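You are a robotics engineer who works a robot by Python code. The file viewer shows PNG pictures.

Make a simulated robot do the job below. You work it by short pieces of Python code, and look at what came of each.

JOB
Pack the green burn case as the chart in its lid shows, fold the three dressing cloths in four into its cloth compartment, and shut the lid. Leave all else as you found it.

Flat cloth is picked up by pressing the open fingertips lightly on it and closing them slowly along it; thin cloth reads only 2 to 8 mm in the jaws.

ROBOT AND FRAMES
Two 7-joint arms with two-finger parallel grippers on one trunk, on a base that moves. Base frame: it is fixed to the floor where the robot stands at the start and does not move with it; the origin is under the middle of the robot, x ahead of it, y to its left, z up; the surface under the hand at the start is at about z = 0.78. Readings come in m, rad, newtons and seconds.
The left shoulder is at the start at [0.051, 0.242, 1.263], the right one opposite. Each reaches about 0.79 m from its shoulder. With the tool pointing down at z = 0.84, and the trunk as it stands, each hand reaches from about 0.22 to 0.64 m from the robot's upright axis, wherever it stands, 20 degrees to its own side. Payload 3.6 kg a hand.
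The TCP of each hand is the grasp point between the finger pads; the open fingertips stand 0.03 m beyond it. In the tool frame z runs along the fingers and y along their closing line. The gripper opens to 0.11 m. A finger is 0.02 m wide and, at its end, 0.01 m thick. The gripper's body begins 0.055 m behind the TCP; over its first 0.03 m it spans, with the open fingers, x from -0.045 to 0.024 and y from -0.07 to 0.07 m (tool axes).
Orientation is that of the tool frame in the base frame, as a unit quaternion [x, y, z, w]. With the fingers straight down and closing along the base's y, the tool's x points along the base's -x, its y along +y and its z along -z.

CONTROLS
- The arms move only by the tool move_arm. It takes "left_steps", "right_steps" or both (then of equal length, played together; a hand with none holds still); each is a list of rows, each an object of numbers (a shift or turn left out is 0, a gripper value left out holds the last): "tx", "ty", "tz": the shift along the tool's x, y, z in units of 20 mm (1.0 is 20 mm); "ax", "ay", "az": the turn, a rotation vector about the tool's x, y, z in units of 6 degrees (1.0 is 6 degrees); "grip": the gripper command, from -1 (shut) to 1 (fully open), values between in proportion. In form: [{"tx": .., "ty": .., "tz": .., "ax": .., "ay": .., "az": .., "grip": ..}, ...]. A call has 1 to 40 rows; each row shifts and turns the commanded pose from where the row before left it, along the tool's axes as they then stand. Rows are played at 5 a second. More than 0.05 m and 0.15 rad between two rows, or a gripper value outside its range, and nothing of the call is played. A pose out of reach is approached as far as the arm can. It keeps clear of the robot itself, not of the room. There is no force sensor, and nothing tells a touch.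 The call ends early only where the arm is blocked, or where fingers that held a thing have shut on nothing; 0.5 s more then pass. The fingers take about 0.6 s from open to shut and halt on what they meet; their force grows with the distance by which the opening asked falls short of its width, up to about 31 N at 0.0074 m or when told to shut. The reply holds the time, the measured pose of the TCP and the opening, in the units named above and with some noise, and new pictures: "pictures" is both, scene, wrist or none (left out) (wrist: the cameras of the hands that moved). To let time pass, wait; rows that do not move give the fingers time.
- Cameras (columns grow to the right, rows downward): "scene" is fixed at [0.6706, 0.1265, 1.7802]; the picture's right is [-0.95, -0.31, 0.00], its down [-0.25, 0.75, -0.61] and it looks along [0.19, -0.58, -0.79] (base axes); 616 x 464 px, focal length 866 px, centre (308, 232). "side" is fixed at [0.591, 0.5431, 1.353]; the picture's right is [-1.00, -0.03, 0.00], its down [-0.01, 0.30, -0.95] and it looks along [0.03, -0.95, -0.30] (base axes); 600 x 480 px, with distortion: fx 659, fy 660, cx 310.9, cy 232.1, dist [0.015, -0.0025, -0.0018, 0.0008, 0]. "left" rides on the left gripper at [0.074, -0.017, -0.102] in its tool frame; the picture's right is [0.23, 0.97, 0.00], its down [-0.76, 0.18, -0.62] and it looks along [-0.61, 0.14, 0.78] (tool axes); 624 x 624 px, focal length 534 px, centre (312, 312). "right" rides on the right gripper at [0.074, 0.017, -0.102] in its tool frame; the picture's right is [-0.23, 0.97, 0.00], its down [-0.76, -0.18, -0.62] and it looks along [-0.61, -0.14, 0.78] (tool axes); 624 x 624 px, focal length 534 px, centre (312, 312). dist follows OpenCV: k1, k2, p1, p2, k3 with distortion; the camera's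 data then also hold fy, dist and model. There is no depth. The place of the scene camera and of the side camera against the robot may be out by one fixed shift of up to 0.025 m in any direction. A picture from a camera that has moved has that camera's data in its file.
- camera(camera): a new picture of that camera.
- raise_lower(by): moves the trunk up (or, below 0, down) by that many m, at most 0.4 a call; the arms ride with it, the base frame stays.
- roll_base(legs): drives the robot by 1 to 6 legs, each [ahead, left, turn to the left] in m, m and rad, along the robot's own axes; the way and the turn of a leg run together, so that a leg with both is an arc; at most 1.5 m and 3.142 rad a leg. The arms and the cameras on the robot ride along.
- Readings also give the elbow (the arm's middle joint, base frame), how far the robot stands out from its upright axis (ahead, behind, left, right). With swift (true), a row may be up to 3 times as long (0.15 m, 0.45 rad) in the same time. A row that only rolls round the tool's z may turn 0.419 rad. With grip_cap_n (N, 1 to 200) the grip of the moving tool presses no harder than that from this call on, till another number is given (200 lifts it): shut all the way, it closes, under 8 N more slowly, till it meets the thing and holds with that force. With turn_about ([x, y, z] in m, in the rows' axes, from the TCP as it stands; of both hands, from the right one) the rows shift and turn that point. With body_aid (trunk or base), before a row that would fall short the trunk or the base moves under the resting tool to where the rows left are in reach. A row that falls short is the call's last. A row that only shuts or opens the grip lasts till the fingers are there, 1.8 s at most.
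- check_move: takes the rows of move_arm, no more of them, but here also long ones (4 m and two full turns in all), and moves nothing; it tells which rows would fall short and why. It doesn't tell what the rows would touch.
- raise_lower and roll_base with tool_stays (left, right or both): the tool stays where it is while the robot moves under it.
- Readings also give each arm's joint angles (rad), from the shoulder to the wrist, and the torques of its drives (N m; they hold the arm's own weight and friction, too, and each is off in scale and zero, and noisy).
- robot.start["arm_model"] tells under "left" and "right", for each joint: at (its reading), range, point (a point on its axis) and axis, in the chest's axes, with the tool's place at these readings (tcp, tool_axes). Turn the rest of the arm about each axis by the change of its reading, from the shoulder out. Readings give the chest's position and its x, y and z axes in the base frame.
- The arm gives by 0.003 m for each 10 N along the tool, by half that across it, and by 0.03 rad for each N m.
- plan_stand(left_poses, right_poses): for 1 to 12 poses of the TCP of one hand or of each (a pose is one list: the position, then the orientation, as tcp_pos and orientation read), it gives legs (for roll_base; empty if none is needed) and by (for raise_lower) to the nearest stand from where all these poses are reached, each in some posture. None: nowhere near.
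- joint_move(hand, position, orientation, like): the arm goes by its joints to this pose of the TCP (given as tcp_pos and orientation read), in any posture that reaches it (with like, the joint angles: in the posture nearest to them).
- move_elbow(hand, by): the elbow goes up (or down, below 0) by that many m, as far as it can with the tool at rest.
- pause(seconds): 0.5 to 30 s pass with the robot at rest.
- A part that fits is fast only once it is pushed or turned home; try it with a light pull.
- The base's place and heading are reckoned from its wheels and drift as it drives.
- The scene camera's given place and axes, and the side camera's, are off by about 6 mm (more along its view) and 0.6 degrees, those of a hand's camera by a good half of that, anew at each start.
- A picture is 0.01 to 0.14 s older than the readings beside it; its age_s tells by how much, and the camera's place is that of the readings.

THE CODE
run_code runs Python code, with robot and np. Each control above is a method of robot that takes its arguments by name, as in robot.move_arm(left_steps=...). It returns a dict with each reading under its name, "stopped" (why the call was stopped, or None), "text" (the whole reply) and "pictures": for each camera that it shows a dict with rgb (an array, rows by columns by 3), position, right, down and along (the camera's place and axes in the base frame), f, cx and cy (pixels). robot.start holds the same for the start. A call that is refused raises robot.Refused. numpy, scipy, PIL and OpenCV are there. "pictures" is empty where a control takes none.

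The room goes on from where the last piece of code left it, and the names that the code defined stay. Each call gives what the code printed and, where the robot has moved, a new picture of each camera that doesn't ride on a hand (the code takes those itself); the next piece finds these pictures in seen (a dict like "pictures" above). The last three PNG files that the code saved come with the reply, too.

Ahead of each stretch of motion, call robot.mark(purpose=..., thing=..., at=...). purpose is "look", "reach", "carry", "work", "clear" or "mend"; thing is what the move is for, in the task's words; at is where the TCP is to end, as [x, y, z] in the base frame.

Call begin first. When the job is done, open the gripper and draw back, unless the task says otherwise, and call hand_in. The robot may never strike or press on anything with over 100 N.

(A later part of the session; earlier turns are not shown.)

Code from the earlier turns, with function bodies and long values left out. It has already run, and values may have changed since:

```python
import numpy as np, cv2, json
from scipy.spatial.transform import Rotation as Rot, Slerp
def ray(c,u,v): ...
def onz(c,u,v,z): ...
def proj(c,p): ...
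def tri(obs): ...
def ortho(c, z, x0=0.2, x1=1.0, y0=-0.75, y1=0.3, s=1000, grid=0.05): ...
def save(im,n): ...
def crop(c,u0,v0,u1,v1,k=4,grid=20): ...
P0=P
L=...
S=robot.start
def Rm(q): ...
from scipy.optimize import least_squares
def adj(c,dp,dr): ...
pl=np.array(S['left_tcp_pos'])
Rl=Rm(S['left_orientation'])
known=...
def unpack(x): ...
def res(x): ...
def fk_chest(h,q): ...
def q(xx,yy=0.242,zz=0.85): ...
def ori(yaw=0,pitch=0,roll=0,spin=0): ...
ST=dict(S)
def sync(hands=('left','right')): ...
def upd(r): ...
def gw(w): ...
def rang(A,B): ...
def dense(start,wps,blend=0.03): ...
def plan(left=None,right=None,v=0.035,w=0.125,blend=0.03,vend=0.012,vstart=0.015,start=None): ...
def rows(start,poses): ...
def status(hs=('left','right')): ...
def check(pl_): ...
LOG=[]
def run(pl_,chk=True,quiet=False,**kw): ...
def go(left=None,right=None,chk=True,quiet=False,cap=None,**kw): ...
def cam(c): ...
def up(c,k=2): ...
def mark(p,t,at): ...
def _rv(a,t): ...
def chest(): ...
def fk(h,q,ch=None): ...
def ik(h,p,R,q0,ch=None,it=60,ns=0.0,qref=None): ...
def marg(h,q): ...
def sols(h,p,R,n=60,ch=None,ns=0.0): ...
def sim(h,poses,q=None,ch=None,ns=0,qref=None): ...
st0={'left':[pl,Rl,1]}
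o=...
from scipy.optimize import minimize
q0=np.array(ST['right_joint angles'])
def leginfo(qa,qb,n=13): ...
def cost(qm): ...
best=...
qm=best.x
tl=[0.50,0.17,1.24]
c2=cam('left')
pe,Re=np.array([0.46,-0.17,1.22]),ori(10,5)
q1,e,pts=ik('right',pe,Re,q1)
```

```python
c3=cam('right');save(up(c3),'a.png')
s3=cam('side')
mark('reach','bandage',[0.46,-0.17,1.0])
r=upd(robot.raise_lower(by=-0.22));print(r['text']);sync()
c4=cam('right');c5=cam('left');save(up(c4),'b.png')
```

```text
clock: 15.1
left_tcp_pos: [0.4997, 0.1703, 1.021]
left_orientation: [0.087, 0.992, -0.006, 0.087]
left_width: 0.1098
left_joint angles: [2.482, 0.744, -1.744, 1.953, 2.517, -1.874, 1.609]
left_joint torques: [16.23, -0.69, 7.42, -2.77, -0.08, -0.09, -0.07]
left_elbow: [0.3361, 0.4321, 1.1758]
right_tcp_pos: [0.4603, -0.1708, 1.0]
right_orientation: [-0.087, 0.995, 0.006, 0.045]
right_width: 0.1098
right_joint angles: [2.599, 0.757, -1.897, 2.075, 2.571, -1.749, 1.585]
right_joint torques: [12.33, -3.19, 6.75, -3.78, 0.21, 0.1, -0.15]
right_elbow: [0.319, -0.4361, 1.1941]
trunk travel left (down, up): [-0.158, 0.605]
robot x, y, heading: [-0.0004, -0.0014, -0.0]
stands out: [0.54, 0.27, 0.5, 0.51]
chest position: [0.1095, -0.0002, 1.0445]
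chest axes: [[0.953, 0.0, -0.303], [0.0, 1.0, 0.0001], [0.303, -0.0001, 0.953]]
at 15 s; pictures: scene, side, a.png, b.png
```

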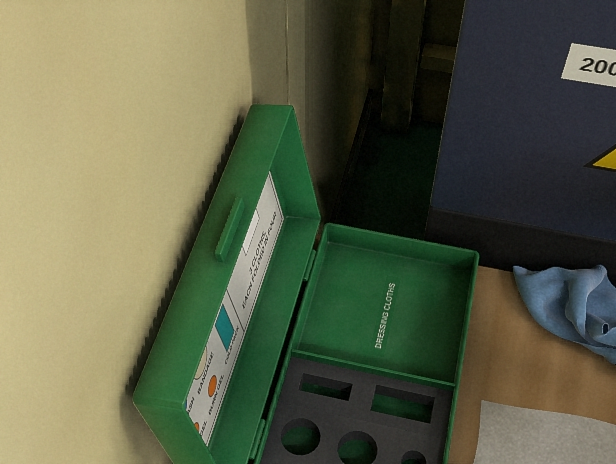

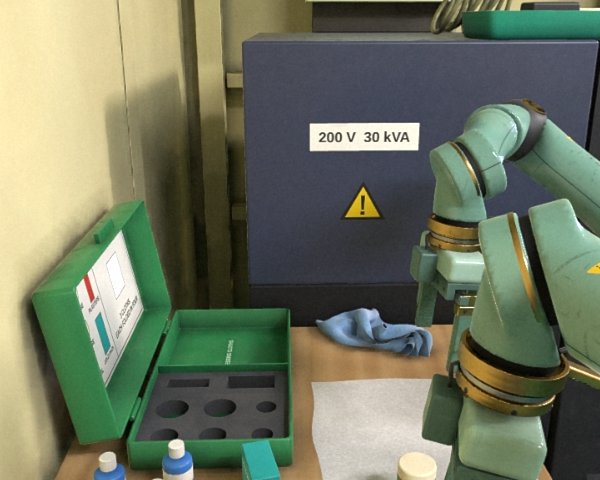

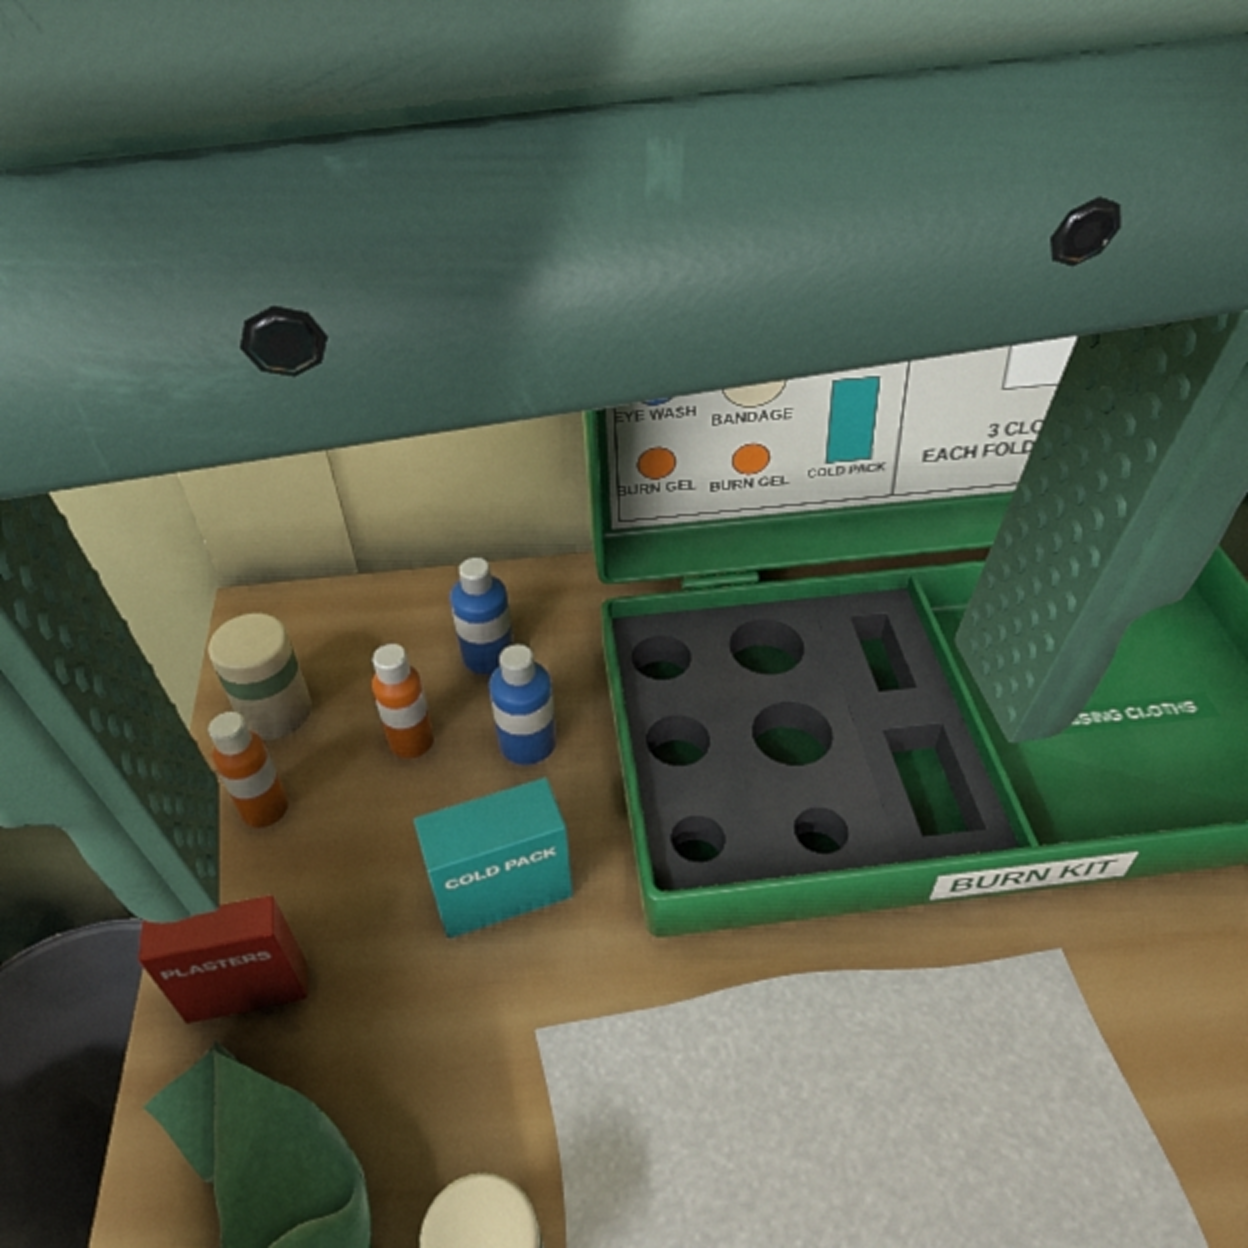

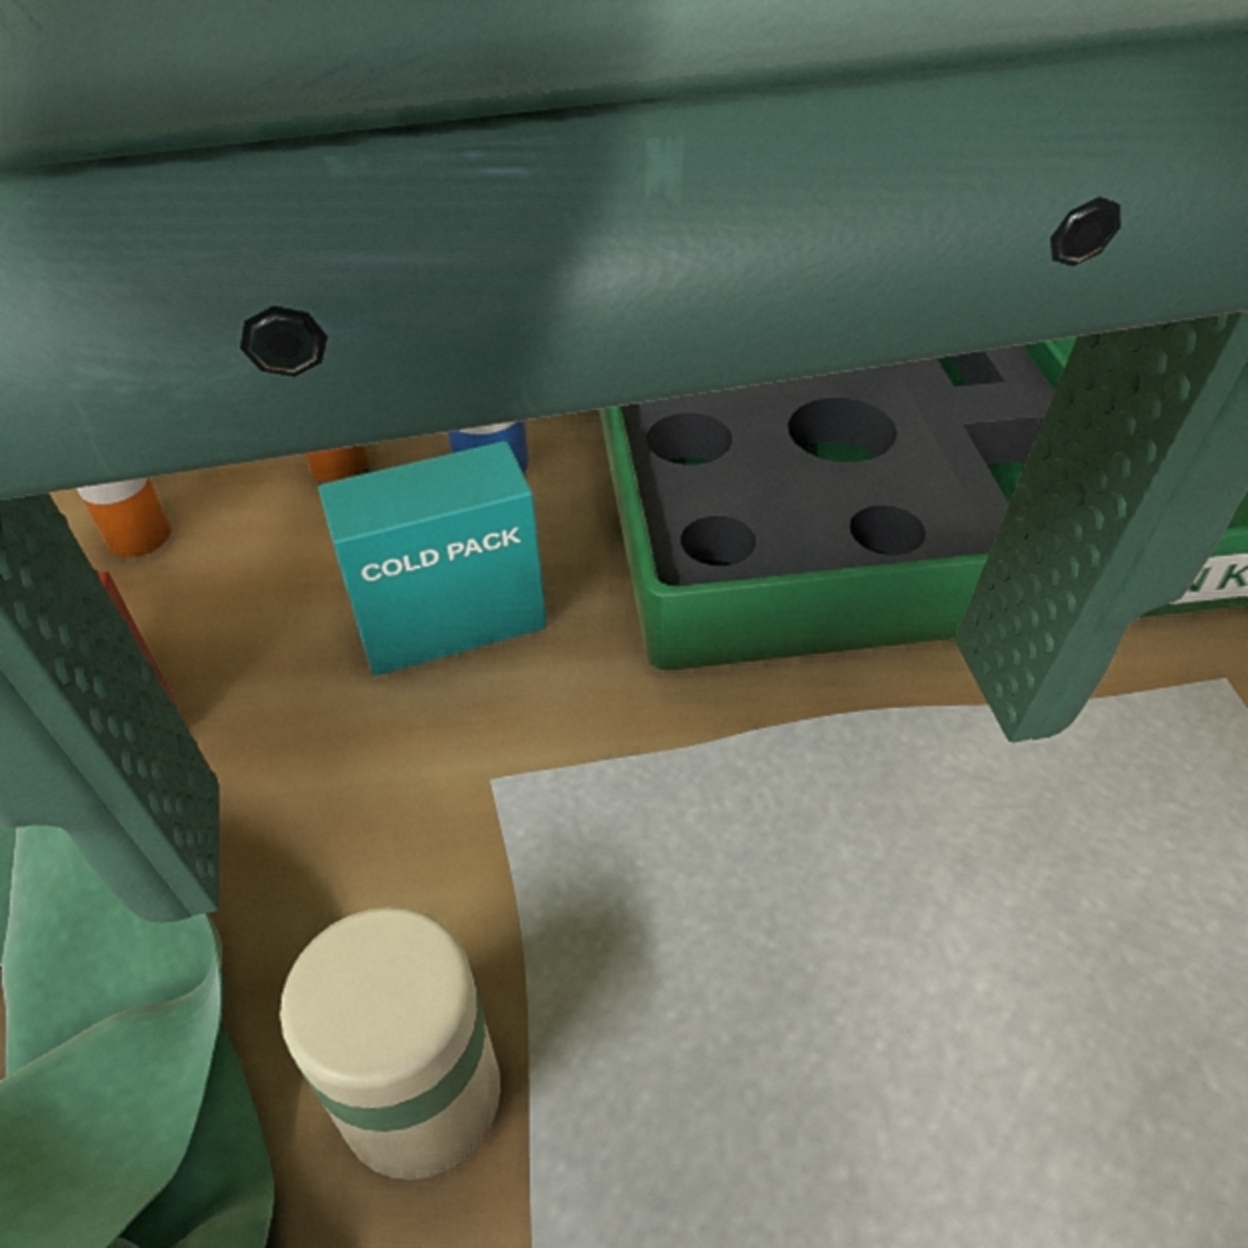

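```python
def tips(h,c,st):
    p=np.array(st[h+'_tcp_pos']);R=Rm(st[h+'_orientation']);w=st[h+'_width']/2
    return [p+R@np.array([sx*0.01,sy*w,0.03]) for sy in(1,-1) for sx in(-1,1)]
ims=[]
for h,c in(('left',c2),('right',c3)):
    st=LOG[-1] if h=='left' else None
    cc=c5 if h=='left' else c4
    uv=proj(c if False else cc,np.array(tips(h,cc,ST)));print(h,uv)
    row=[]
    for k in(0,2):
        u0,v0=(uv[k:k+2].mean(0)-50).astype(int);im=crop(c,u0,v0,u0+100,v0+100,6,10)
        for u,v in uv[k:k+2]: cv2.circle(im,(int((u-u0)*6),int((v-v0)*6)),3,(255,0,0),-1)
        row.append(im)
    ims.append(np.hstack(row))
save(np.vstack(ims),'a.png');save(up(c5),'b.png')
save(ortho(c3,0.8145,0.64,0.9,-0.42,-0.15,4000,0.02),'c.png')
```

```text
left [[474.6101 293.6791]
 [503.6041 239.0716]
 [109.1653 221.4626]
 [109.0674 154.1175]]
right [[508.4753 221.1703]
 [508.3915 153.35  ]
 [140.8825 293.0568]
 [111.2221 237.8774]]
at 15 s; pictures: a.png, b.png, c.png
```

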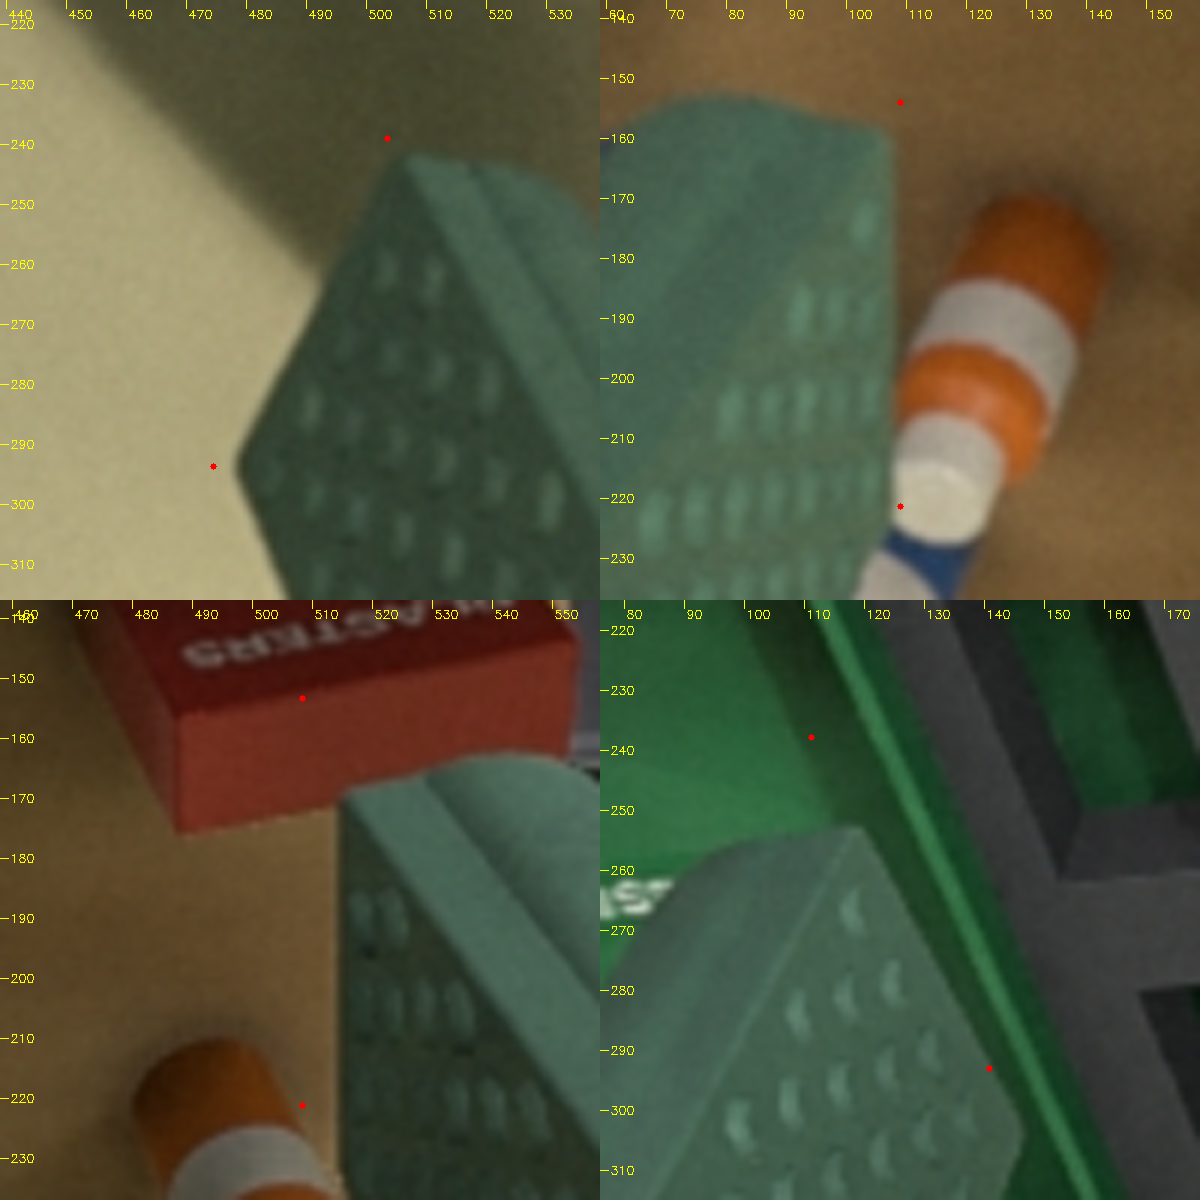

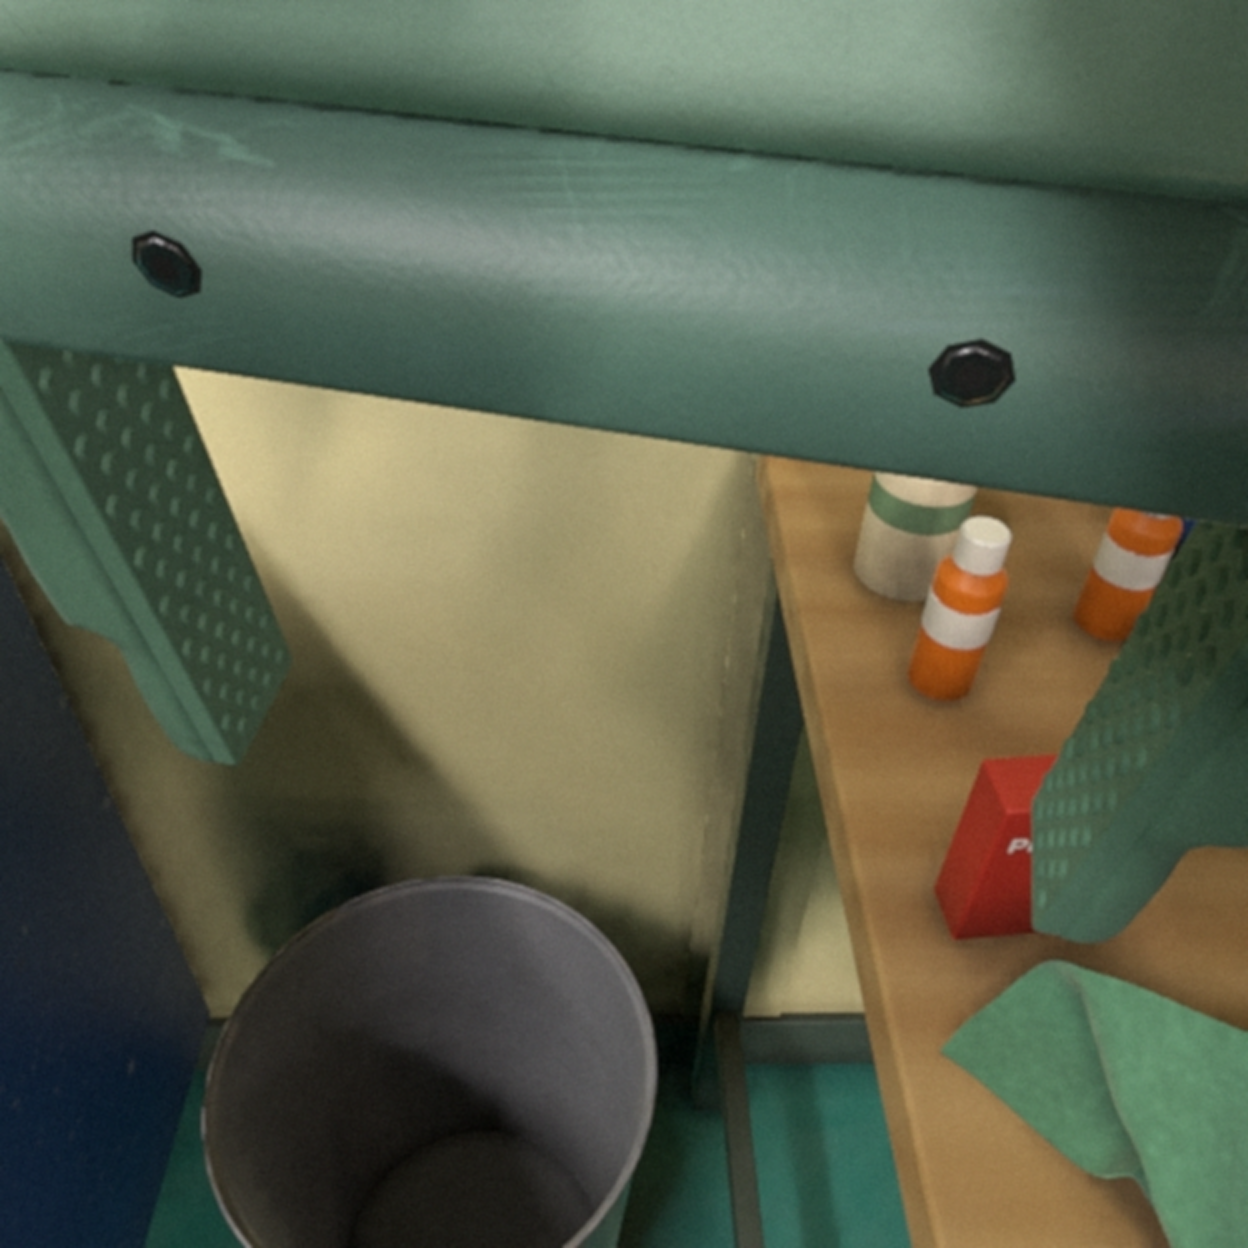

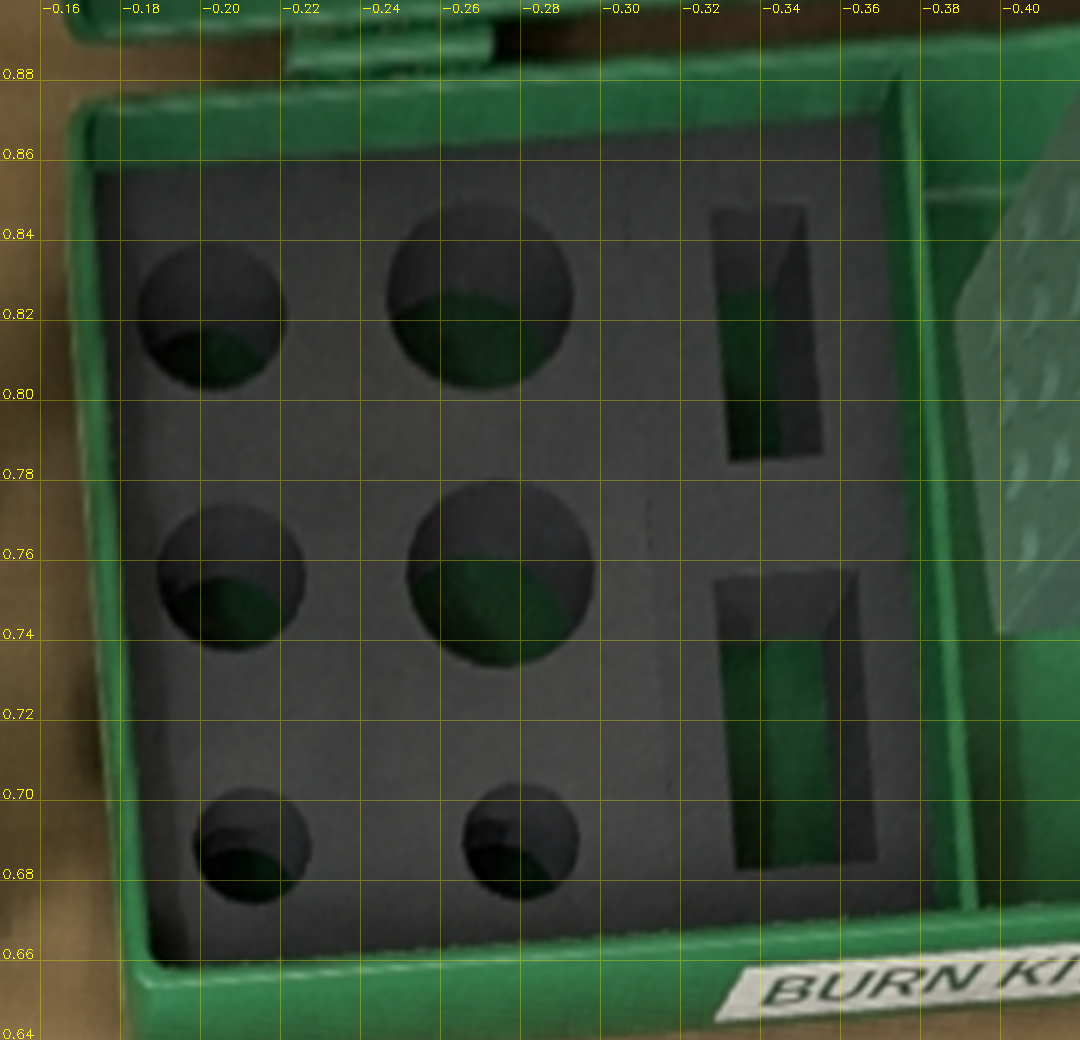

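```python
def U(u,v): return (624-u/2,624-v/2)
VIEWS={'scene':(P0['scene'],'scene',0),'side':(P0['side'],'side',0),'left':(P0['left'],'left',0),'right':(P0['right'],'right',0),'c2':(c2,'left',0),'c3':(c3,'right',0),'c4':(c4,'right',0),'c5':(c5,'left',0)}
def add(view,d,f=U):
    for k,uv in d.items(): L.setdefault(k,{})[view]=f(*uv)
add('c3',dict(h_ew_far=(661,657.5),h_ew_mid=(678.5,740.5),h_gelL=(698,838.5),h_b_far=(766.5,647),F=(792.5,733.5),E=(821.5,830.5),D4=(883.5,729.5),D3=(943,725),D1=(986,829),D2=(922,835),ps_fl=(852,617),ps_fr=(887,614),ps_nr=(916,688),ps_nl=(878,691),A2=(536,1030),A=(1061,949),ew1=(516.5,657),ew2=(474,569.5),gel2=(389.5,657),gel1=(227,726),b2=(248,641),cp_fl=(415,819),cp_fr=(546,779),cp_nr=(563,822),cp_nl=(428,865),cp_bl=(448,937),cp_br=(573,898),pl_fl=(142,924),pl_fr=(272,897),pl_nr=(274,933),pl_nl=(141,961),pl_bl=(187,1021),pl_br=(307,996)))
add('c4',dict(h_ew_mid=(689.5,438.5),h_gelL=(718.5,540.5),F=(842.5,429.5),E=(887.5,529.5),D4=(964,424),A2=(491,779),A=(1226,679),cp_fl=(319,485),cp_fr=(506,443),cp_nr=(531,493),cp_nl=(334,542),cp_bl=(372,675),cp_br=(546,628),b1=(379,994)))
add('c2',dict(gel1=(877,865),gel2=(1018,807),ew2=(1066,718),b2=(845,773),cp_fl=(1107,990),cp_fr=(1230,960),cp_nl=(1144,1050),cp_bl=(1100,1119),pl_fl=(859,1076),pl_fr=(989,1063),pl_nr=(1005,1107),pl_nl=(868,1121),pl_bl=(848,1185)))
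add('c5',dict(gel1=(985,532),pl_fl=(983,761),pl_bl=(955,938)))
I=lambda u,v:(u,v)
add('left',dict(A2=(122,182),cp_fl=(161,303),cp_bl=(168,237),pl_fr=(232,282),pl_fl=(296.3,285.7),pl_nl=(297.5,267.5),pl_nr=(232.3,263.5),pl_bl=(298.7,230.3),pl_br=(239.5,227),gel1=(255.7,368)),I)
add('side',dict(ew2=(107.5,456.5),h_b_far=(172,408.7),ps_fr=(169.7,380),ps_nr=(209.5,379)),I)
add('scene',dict(h_b_far=(301,436.3),ps_fr=(303.3,373.3),ps_nr=(352,384),ps_nl=(349,400.5),ps_fl=(300,389.5)),I)
TIP={'left':[(477.7,294.3),(506,241.5),(107.5,223.5),(107.5,158.5)],'right':[(514,235),(514,168.5),(146.7,304),(119,252.3)]}
TIPC={}
for h,cc in(('left',c5),('right',c4)):
    B=np.stack([cc['right'],cc['down'],cc['along']]);p=np.array(ST[h+'_tcp_pos']);R=Rm(ST[h+'_orientation'])
    TIPC[h]=np.array([B@(p+R@np.array([sx*0.0096,sy*0.0549,0.0297])-cc['position']) for sy in(1,-1) for sx in(-1,1)])
def he_apply(c,he):
    B=np.stack([c['right'],c['down'],c['along']],1);return adj(c,B@he[:3],B@he[3:])
def ba(verbose=True):
    names=[k for k in L if len(L[k])>1];vs=list(VIEWS);nb=max(v[2] for v in VIEWS.values())
    o0=3+12+6+3*nb;o1=o0+6*len(vs)
    def un(x):
        C={}
        for i,n in enumerate(vs):
            c,k,b=VIEWS[n];d=x[o0+6*i:o0+6*i+6]
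            if k in('scene','side'): c=adj(c,x[:3]+d[:3],d[3:])
            else:
                j=0 if k=='left' else 1;c=adj(he_apply(c,x[3+6*j:9+6*j]),x[15+3*j:18+3*j]+d[:3],d[3:])
                if b:
                    bx,by,bt=x[21+3*(b-1):24+3*(b-1)];Rz=Rot.from_rotvec([0,0,bt]).as_matrix();c=adj(c,Rz@c['position']-c['position']+[bx,by,0],[0,0,bt])
            C[n]=c
        return C
    def rs(x):
        C=un(x);r=[x[:3]/0.015,x[15:21]/0.0025,x[21:o0]/0.03]
        for j,h in enumerate(('left','right')):
            he=x[3+6*j:9+6*j];r+=[he[:3]/0.0025,he[3:]/0.005]
            cc=adj(dict(position=np.zeros(3),right=np.array([1.,0,0]),down=np.array([0,1.,0]),along=np.array([0,0,1.]),f=533.6,cx=312,cy=312),he[:3],he[3:])
            r.append(((proj(cc,TIPC[h])-TIP[h])/1.0).ravel())
        for i,n in enumerate(vs):
            d=x[o0+6*i:o0+6*i+6];fx=VIEWS[n][1] in('scene','side');r+=[d[:3]/(0.004 if fx else 0.0012),d[3:]/(0.007 if fx else 0.003)]
        X=x[o1:].reshape(-1,3)
        for n in vs:
            idx=[j for j,k in enumerate(names) if n in L[k]]
            if idx: r.append(((proj(C[n],X[idx])-np.array([L[names[j]][n] for j in idx]))/0.6).ravel())
        for j,(p,uv) in enumerate(known): r.append((proj(C['side'],p+x[15+3*(j//2):18+3*(j//2)])-uv)/1.5)
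        return np.concatenate(r)
    X0=np.concatenate([np.zeros(o1)]+[tri([(VIEWS[c][0],*uv) for c,uv in L[k].items()])[0] for k in names])
    s=least_squares(rs,X0,loss='soft_l1',f_scale=2,x_scale=0.003,max_nfev=40);x=s.x;C=un(x);X=dict(zip(names,x[o1:].reshape(-1,3)))
    if verbose:
        print('cost',s.cost,'shift',x[:3],'he',x[3:15].reshape(2,6),'arm',x[15:21],'base',x[21:o0]);print({n:x[o0+6*i:o0+6*i+6].round(4).tolist() for i,n in enumerate(vs)})
        for k in names: print(k,X[k],round(max(np.linalg.norm(proj(C[n],X[k])-uv) for n,uv in L[k].items()),1))
    return x,C,X
xb,CB,XW=ba()
HE={'left':xb[3:9],'right':xb[9:15]}
# machine stripe
o,d1=ray(CB['right'],0,253);_,d2=ray(CB['right'],150,445);n=np.cross(d1,d2)
for uv in[(260,284),(400,283),(560,281)]:
    a,d=ray(CB['side'],*uv);print('machine',a+d*((o-a)@n)/(d@n))
```

```text
cost 61.406199896713154 shift [0.0087 0.0185 0.002 ] he [[-0.0005 -0.0002  0.0013  0.0031  0.0006  0.0054]
 [-0.0013 -0.0035 -0.0009 -0.0004 -0.0031  0.0017]] arm [-0.0018 -0.0015 -0.0032  0.0015  0.001   0.0031] base []
{'scene': [0.0007, -0.0005, 0.0027, -0.0029, -0.0026, -0.0068], 'side': [-0.0001, 0.0016, -0.0026, 0.0042, 0.0026, 0.001], 'left': [0.0007, 0.0, 0.0007, 0.0003, 0.0007, 0.0028], 'right': [0.0008, 0.0003, 0.0004, 0.0023, -0.0025, -0.0007], 'c2': [-0.0009, -0.0003, -0.0004, 0.0011, 0.0001, -0.0029], 'c3': [-0.0007, -0.0001, -0.0001, -0.001, 0.0017, -0.0002], 'c4': [-0.001, 0.0004, 0.0003, 0.0001, -0.0002, -0.0017], 'c5': [-0.0002, -0.0004, -0.0001, -0.0009, 0.0007, -0.0006]}
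A [ 0.6259 -0.4032  0.7827] 0.5
B [ 0.6748 -0.5982  0.8276] 1.0
C [ 0.6635 -0.3903  0.8251] 0.2
D1 [ 0.6839 -0.3732  0.8113] 0.4
D2 [ 0.6817 -0.3376  0.8116] 0.4
D3 [ 0.7569 -0.3687  0.8113] 0.6
D4 [ 0.754  -0.3323  0.8124] 1.8
E [ 0.6885 -0.2833  0.8118] 0.3
F [ 0.756  -0.2783  0.8118] 0.6
ew1 [ 0.7825 -0.1191  0.8618] 0.5
cp_fr [ 0.7043 -0.1354  0.8527] 1.0
cp_nr [ 0.6737 -0.1447  0.8527] 2.2
cp_nl [ 0.6542 -0.077   0.8519] 1.7
b1 [ 0.4911 -0.108   0.8476] 2.8
h_ew_mid [ 0.7538 -0.2106  0.8132] 0.0
h_gelL [ 0.6873 -0.2155  0.8123] 0.1
h_b_far [ 0.8256 -0.2734  0.8116] 0.7
ps_fl [ 0.8453 -0.3315  0.8141] 0.1
ps_fr [ 0.8492 -0.3558  0.8109] 0.2
ps_nr [ 0.7862 -0.3598  0.8111] 0.3
ps_nl [ 0.783  -0.3353  0.8138] 0.3
A2 [ 0.5988 -0.1251  0.7851] 1.3
ew2 [ 0.8578 -0.0919  0.8618] 0.7
gel2 [ 0.7875 -0.0468  0.8615] 0.1
gel1 [0.7433 0.0368 0.8613] 0.2
b2 [0.8178 0.0431 0.8478] 0.6
cp_fl [ 0.6832 -0.0681  0.8539] 1.0
cp_bl [ 0.6512 -0.0776  0.7856] 0.6
cp_br [ 0.6706 -0.1452  0.7855] 0.3
pl_fl [0.6334 0.0572 0.8524] 1.0
pl_fr [ 0.6428 -0.0031  0.8535] 0.7
pl_nr [ 0.624  -0.0065  0.8513] 0.4
pl_nl [0.6157 0.0546 0.8482] 0.6
pl_bl [0.6136 0.0531 0.7834] 0.8
pl_br [ 0.623  -0.0069  0.785 ] 0.2
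machine [ 0.7327 -0.6289  0.8651]
machine [ 0.458  -0.6493  0.8629]
machine [ 0.1398 -0.6707  0.863 ]
at 15 s; pictures: none, as the robot has not moved
```

```python
mark('reach','bandage',[0.545,-0.28,1.0])
r=upd(robot.roll_base(legs=[[0.085,-0.11,0.0]]));print(r['text']);sync()
c6=cam('right');c7=cam('left');save(up(c6),'a.png');save(up(c7),'b.png')
```

```text
clock: 17.1
left_tcp_pos: [0.5844, 0.0612, 1.0208]
left_orientation: [0.088, 0.992, -0.006, 0.086]
left_width: 0.1098
left_joint angles: [2.484, 0.742, -1.744, 1.955, 2.519, -1.874, 1.611]
left_joint torques: [16.22, -0.08, 7.93, -1.96, -0.08, -0.1, -0.06]
left_elbow: [0.4208, 0.3219, 1.176]
right_tcp_pos: [0.5447, -0.279, 0.9997]
right_orientation: [-0.086, 0.995, 0.006, 0.044]
right_width: 0.1098
right_joint angles: [2.599, 0.754, -1.897, 2.073, 2.573, -1.749, 1.585]
right_joint torques: [12.16, -2.98, 6.82, -3.39, 0.23, 0.01, -0.08]
right_elbow: [0.403, -0.544, 1.1941]
trunk travel left (down, up): [-0.158, 0.605]
robot x, y, heading: [0.0855, -0.1082, -0.004]
stands out: [0.54, 0.33, 0.5, 0.5]
chest position: [0.1941, -0.1084, 1.0443]
chest axes: [[0.9529, -0.0018, -0.3032], [0.0018, 1.0, -0.0003], [0.3032, -0.0002, 0.9529]]
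at 17 s; pictures: scene, side, a.png, b.png
```

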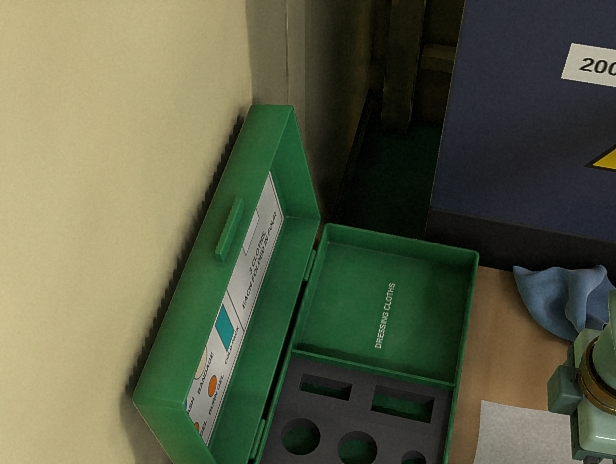

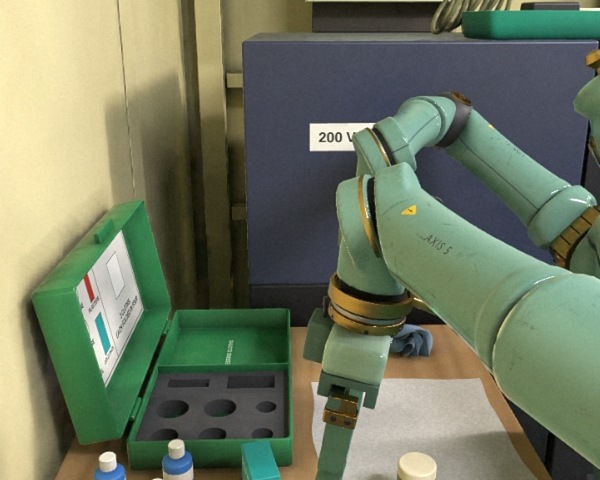

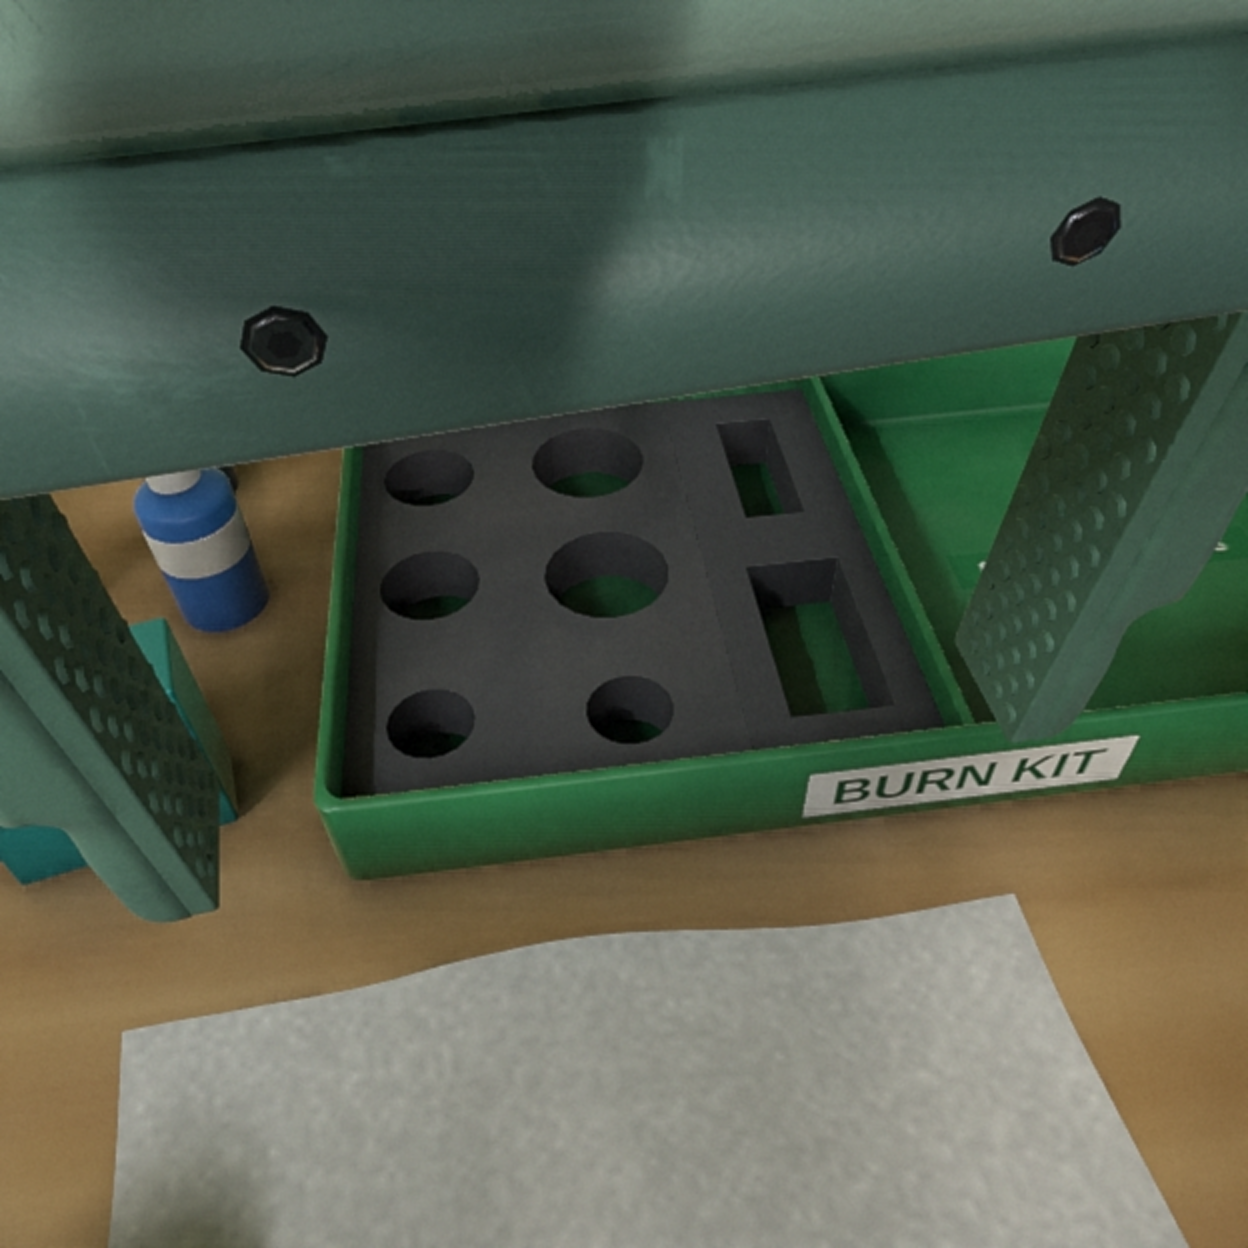

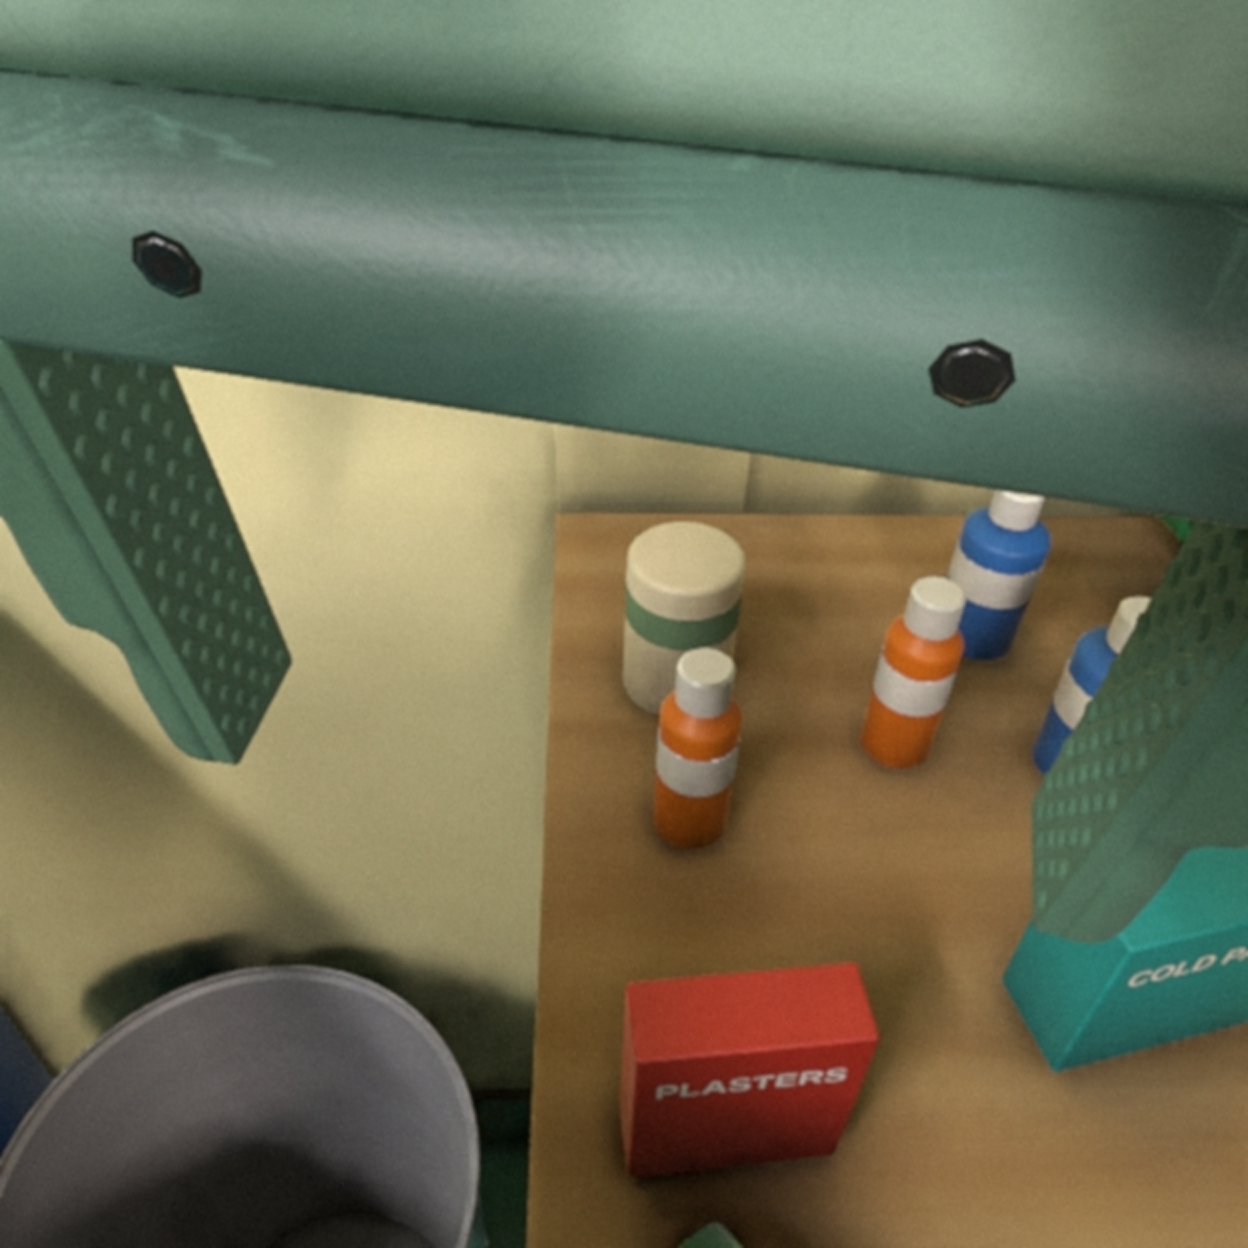

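```python
VIEWS['c6']=(c6,'right',1);VIEWS['c7']=(c7,'left',1)
add('c6',dict(h_ew_far=(429,477),h_ew_mid=(430,584.5),h_gelL=(431,722.5),h_b_far=(587.5,462.5),F=(606.5,574.5),E=(630,709),D4=(747,566),D3=(837,558),D1=(894,705),D2=(790,717),ps_fl=(716,424),ps_fr=(770,420),ps_nr=(804,513),ps_nl=(746,518),A2=(123,1031),A=(1014,893),cp_fr=(164,619),cp_bl=(24,885),cp_br=(237,819)))
add('c7',dict(gel1=(705.5,666),gel2=(937,593),b2=(685.5,557),pl_fl=(627,983),pl_fr=(856,963),pl_nr=(879,1039),pl_nl=(633,1062),pl_bl=(631,1177),pl_br=(834,1154),cp_nl=(1131,951),cp_bl=(1058,1070)))
xb,CB,XW=ba()
HE={'left':xb[3:9],'right':xb[9:15]};ARM={'left':xb[15:18],'right':xb[18:21]}
bx,by,bt=xb[21:24];Rzb=Rot.from_rotvec([0,0,bt]).as_matrix()
def told(p,h=None): return Rzb.T@(np.array(p)-[bx,by,0])-(ARM[h] if h else 0)
FIX={}
for n in('scene','side'):
    c=CB[n];FIX[n]=dict(position=told(c['position']),**{k:Rzb.T@c[k] for k in('right','down','along')})
def cam(c):
    p=robot.camera(camera=c)['pictures'][c]
    if c in FIX: p=dict(p);p.update(FIX[c]);return p
    return he_apply(p,HE[c])
for k in XW: print(k,told(XW[k],'left'),told(XW[k],'right'))
```

```text
cost 79.50528102166768 shift [0.0081 0.0182 0.0018] he [[-0.0005 -0.0002  0.0014  0.0032  0.0009  0.0056]
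 [-0.0013 -0.0036 -0.0009 -0.0006 -0.0025  0.0017]] arm [-0.0016 -0.0015 -0.0033  0.0014  0.001   0.0032] base [ 0.0002  0.0011 -0.0012]
{'scene': [0.0007, -0.0003, 0.0029, -0.0029, -0.003, -0.0065], 'side': [-0.0001, 0.0014, -0.0028, 0.0039, 0.0022, 0.0014], 'left': [0.0006, -0.0001, 0.0009, 0.0007, 0.0006, 0.0021], 'right': [0.0009, 0.0003, 0.0003, 0.002, -0.0029, -0.0003], 'c2': [-0.0009, -0.0003, -0.0003, 0.0013, -0.0003, -0.0039], 'c3': [-0.0005, -0.0003, -0.0004, -0.0009, 0.0013, -0.0005], 'c4': [-0.0009, 0.0004, 0.0, -0.0011, -0.0007, -0.0013], 'c5': [-0.0001, -0.0004, 0.0003, -0.0014, 0.0006, -0.0005], 'c6': [-0.0004, 0.0, 0.0006, 0.0016, 0.0011, -0.0001], 'c7': [0.0004, -0.0, -0.0008, -0.0, 0.0005, 0.001]}
A [ 0.626  -0.403   0.7833] 0.4
B [ 0.6748 -0.5978  0.8281] 1.0
C [ 0.6635 -0.3901  0.8255] 0.2
D1 [ 0.6838 -0.373   0.8116] 0.4
D2 [ 0.6815 -0.3373  0.8118] 0.6
D3 [ 0.7568 -0.3681  0.8121] 0.7
D4 [ 0.7541 -0.3321  0.813 ] 1.9
E [ 0.6884 -0.2832  0.8123] 0.4
F [ 0.7558 -0.2782  0.8121] 0.6
ew1 [ 0.7823 -0.1192  0.8621] 0.5
cp_fr [ 0.7042 -0.1353  0.853 ] 0.9
cp_nr [ 0.6736 -0.1448  0.8529] 2.4
cp_nl [ 0.6536 -0.0772  0.8521] 2.3
b1 [ 0.4911 -0.1082  0.8477] 3.2
h_ew_far [ 0.8202 -0.2057  0.8132] 0.3
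h_ew_mid [ 0.7544 -0.2107  0.8131] 0.2
h_gelL [ 0.6875 -0.2156  0.8125] 0.1
h_b_far [ 0.8255 -0.2733  0.8121] 0.6
ps_fl [ 0.8452 -0.3311  0.8143] 0.3
ps_fr [ 0.8491 -0.3556  0.8116] 0.3
ps_nr [ 0.7862 -0.36    0.8109] 0.4
ps_nl [ 0.7833 -0.3358  0.8127] 0.6
A2 [ 0.5991 -0.1252  0.7848] 1.1
ew2 [ 0.8576 -0.0919  0.8622] 0.6
gel2 [ 0.7881 -0.0466  0.8613] 0.5
gel1 [0.7436 0.0367 0.8615] 0.3
b2 [0.8179 0.0428 0.8481] 0.6
cp_fl [ 0.6835 -0.0681  0.8538] 1.0
cp_bl [ 0.6523 -0.0779  0.7843] 1.0
cp_br [ 0.6719 -0.1452  0.7848] 0.7
pl_fl [0.634  0.0571 0.8524] 1.5
pl_fr [ 0.6437 -0.0028  0.8529] 1.0
pl_nr [ 0.6244 -0.0065  0.8509] 0.4
pl_nl [0.616  0.0546 0.8479] 0.6
pl_bl [0.6137 0.0529 0.7835] 0.8
pl_br [ 0.624  -0.0064  0.7827] 0.6
A [ 0.6279 -0.4019  0.7866] [ 0.6248 -0.4043  0.7801]
B [ 0.677  -0.5966  0.8314] [ 0.6739 -0.5991  0.8249]
C [ 0.6654 -0.3889  0.8288] [ 0.6623 -0.3913  0.8223]
D1 [ 0.6857 -0.3718  0.8149] [ 0.6827 -0.3743  0.8084]
D2 [ 0.6834 -0.3361  0.8151] [ 0.6803 -0.3385  0.8086]
D3 [ 0.7587 -0.3668  0.8154] [ 0.7557 -0.3693  0.8089]
D4 [ 0.7559 -0.3309  0.8163] [ 0.7529 -0.3333  0.8099]
E [ 0.6902 -0.2821  0.8155] [ 0.6872 -0.2845  0.8091]
F [ 0.7576 -0.277   0.8154] [ 0.7546 -0.2794  0.8089]
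ew1 [ 0.7839 -0.1179  0.8654] [ 0.7808 -0.1203  0.859 ]
cp_fr [ 0.7058 -0.1341  0.8562] [ 0.7027 -0.1366  0.8498]
cp_nr [ 0.6752 -0.1436  0.8562] [ 0.6722 -0.146   0.8497]
cp_nl [ 0.6552 -0.0761  0.8554] [ 0.6521 -0.0785  0.8489]
b1 [ 0.4926 -0.1073  0.851 ] [ 0.4896 -0.1097  0.8445]
h_ew_far [ 0.8219 -0.2044  0.8164] [ 0.8188 -0.2068  0.81  ]
h_ew_mid [ 0.7561 -0.2095  0.8164] [ 0.753  -0.2119  0.81  ]
h_gelL [ 0.6892 -0.2144  0.8158] [ 0.6862 -0.2168  0.8093]
h_b_far [ 0.8272 -0.2719  0.8154] [ 0.8242 -0.2744  0.8089]
ps_fl [ 0.847  -0.3298  0.8176] [ 0.8439 -0.3322  0.8112]
ps_fr [ 0.8509 -0.3542  0.8149] [ 0.8479 -0.3567  0.8085]
ps_nr [ 0.7881 -0.3587  0.8142] [ 0.785  -0.3611  0.8077]
ps_nl [ 0.7852 -0.3345  0.8159] [ 0.7821 -0.337   0.8095]
A2 [ 0.6007 -0.1241  0.788 ] [ 0.5977 -0.1265  0.7816]
ew2 [ 0.8591 -0.0906  0.8654] [ 0.8561 -0.093   0.859 ]
gel2 [ 0.7896 -0.0453  0.8645] [ 0.7865 -0.0477  0.8581]
gel1 [0.745  0.038  0.8648] [0.7419 0.0355 0.8583]
b2 [0.8193 0.0442 0.8514] [0.8163 0.0417 0.8449]
cp_fl [ 0.685 -0.067  0.857] [ 0.682  -0.0694  0.8506]
cp_bl [ 0.6538 -0.0768  0.7876] [ 0.6507 -0.0792  0.7811]
cp_br [ 0.6735 -0.144   0.788 ] [ 0.6705 -0.1465  0.7816]
pl_fl [0.6354 0.0582 0.8557] [0.6324 0.0558 0.8493]
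pl_fr [ 0.6451 -0.0017  0.8561] [ 0.6421 -0.0041  0.8497]
pl_nr [ 0.6258 -0.0054  0.8542] [ 0.6228 -0.0078  0.8477]
pl_nl [0.6174 0.0557 0.8512] [0.6143 0.0532 0.8448]
pl_bl [0.6151 0.054  0.7867] [0.6121 0.0516 0.7803]
pl_br [ 0.6255 -0.0053  0.786 ] [ 0.6224 -0.0077  0.7795]
at 17 s; pictures: none, as the robot has not moved
```

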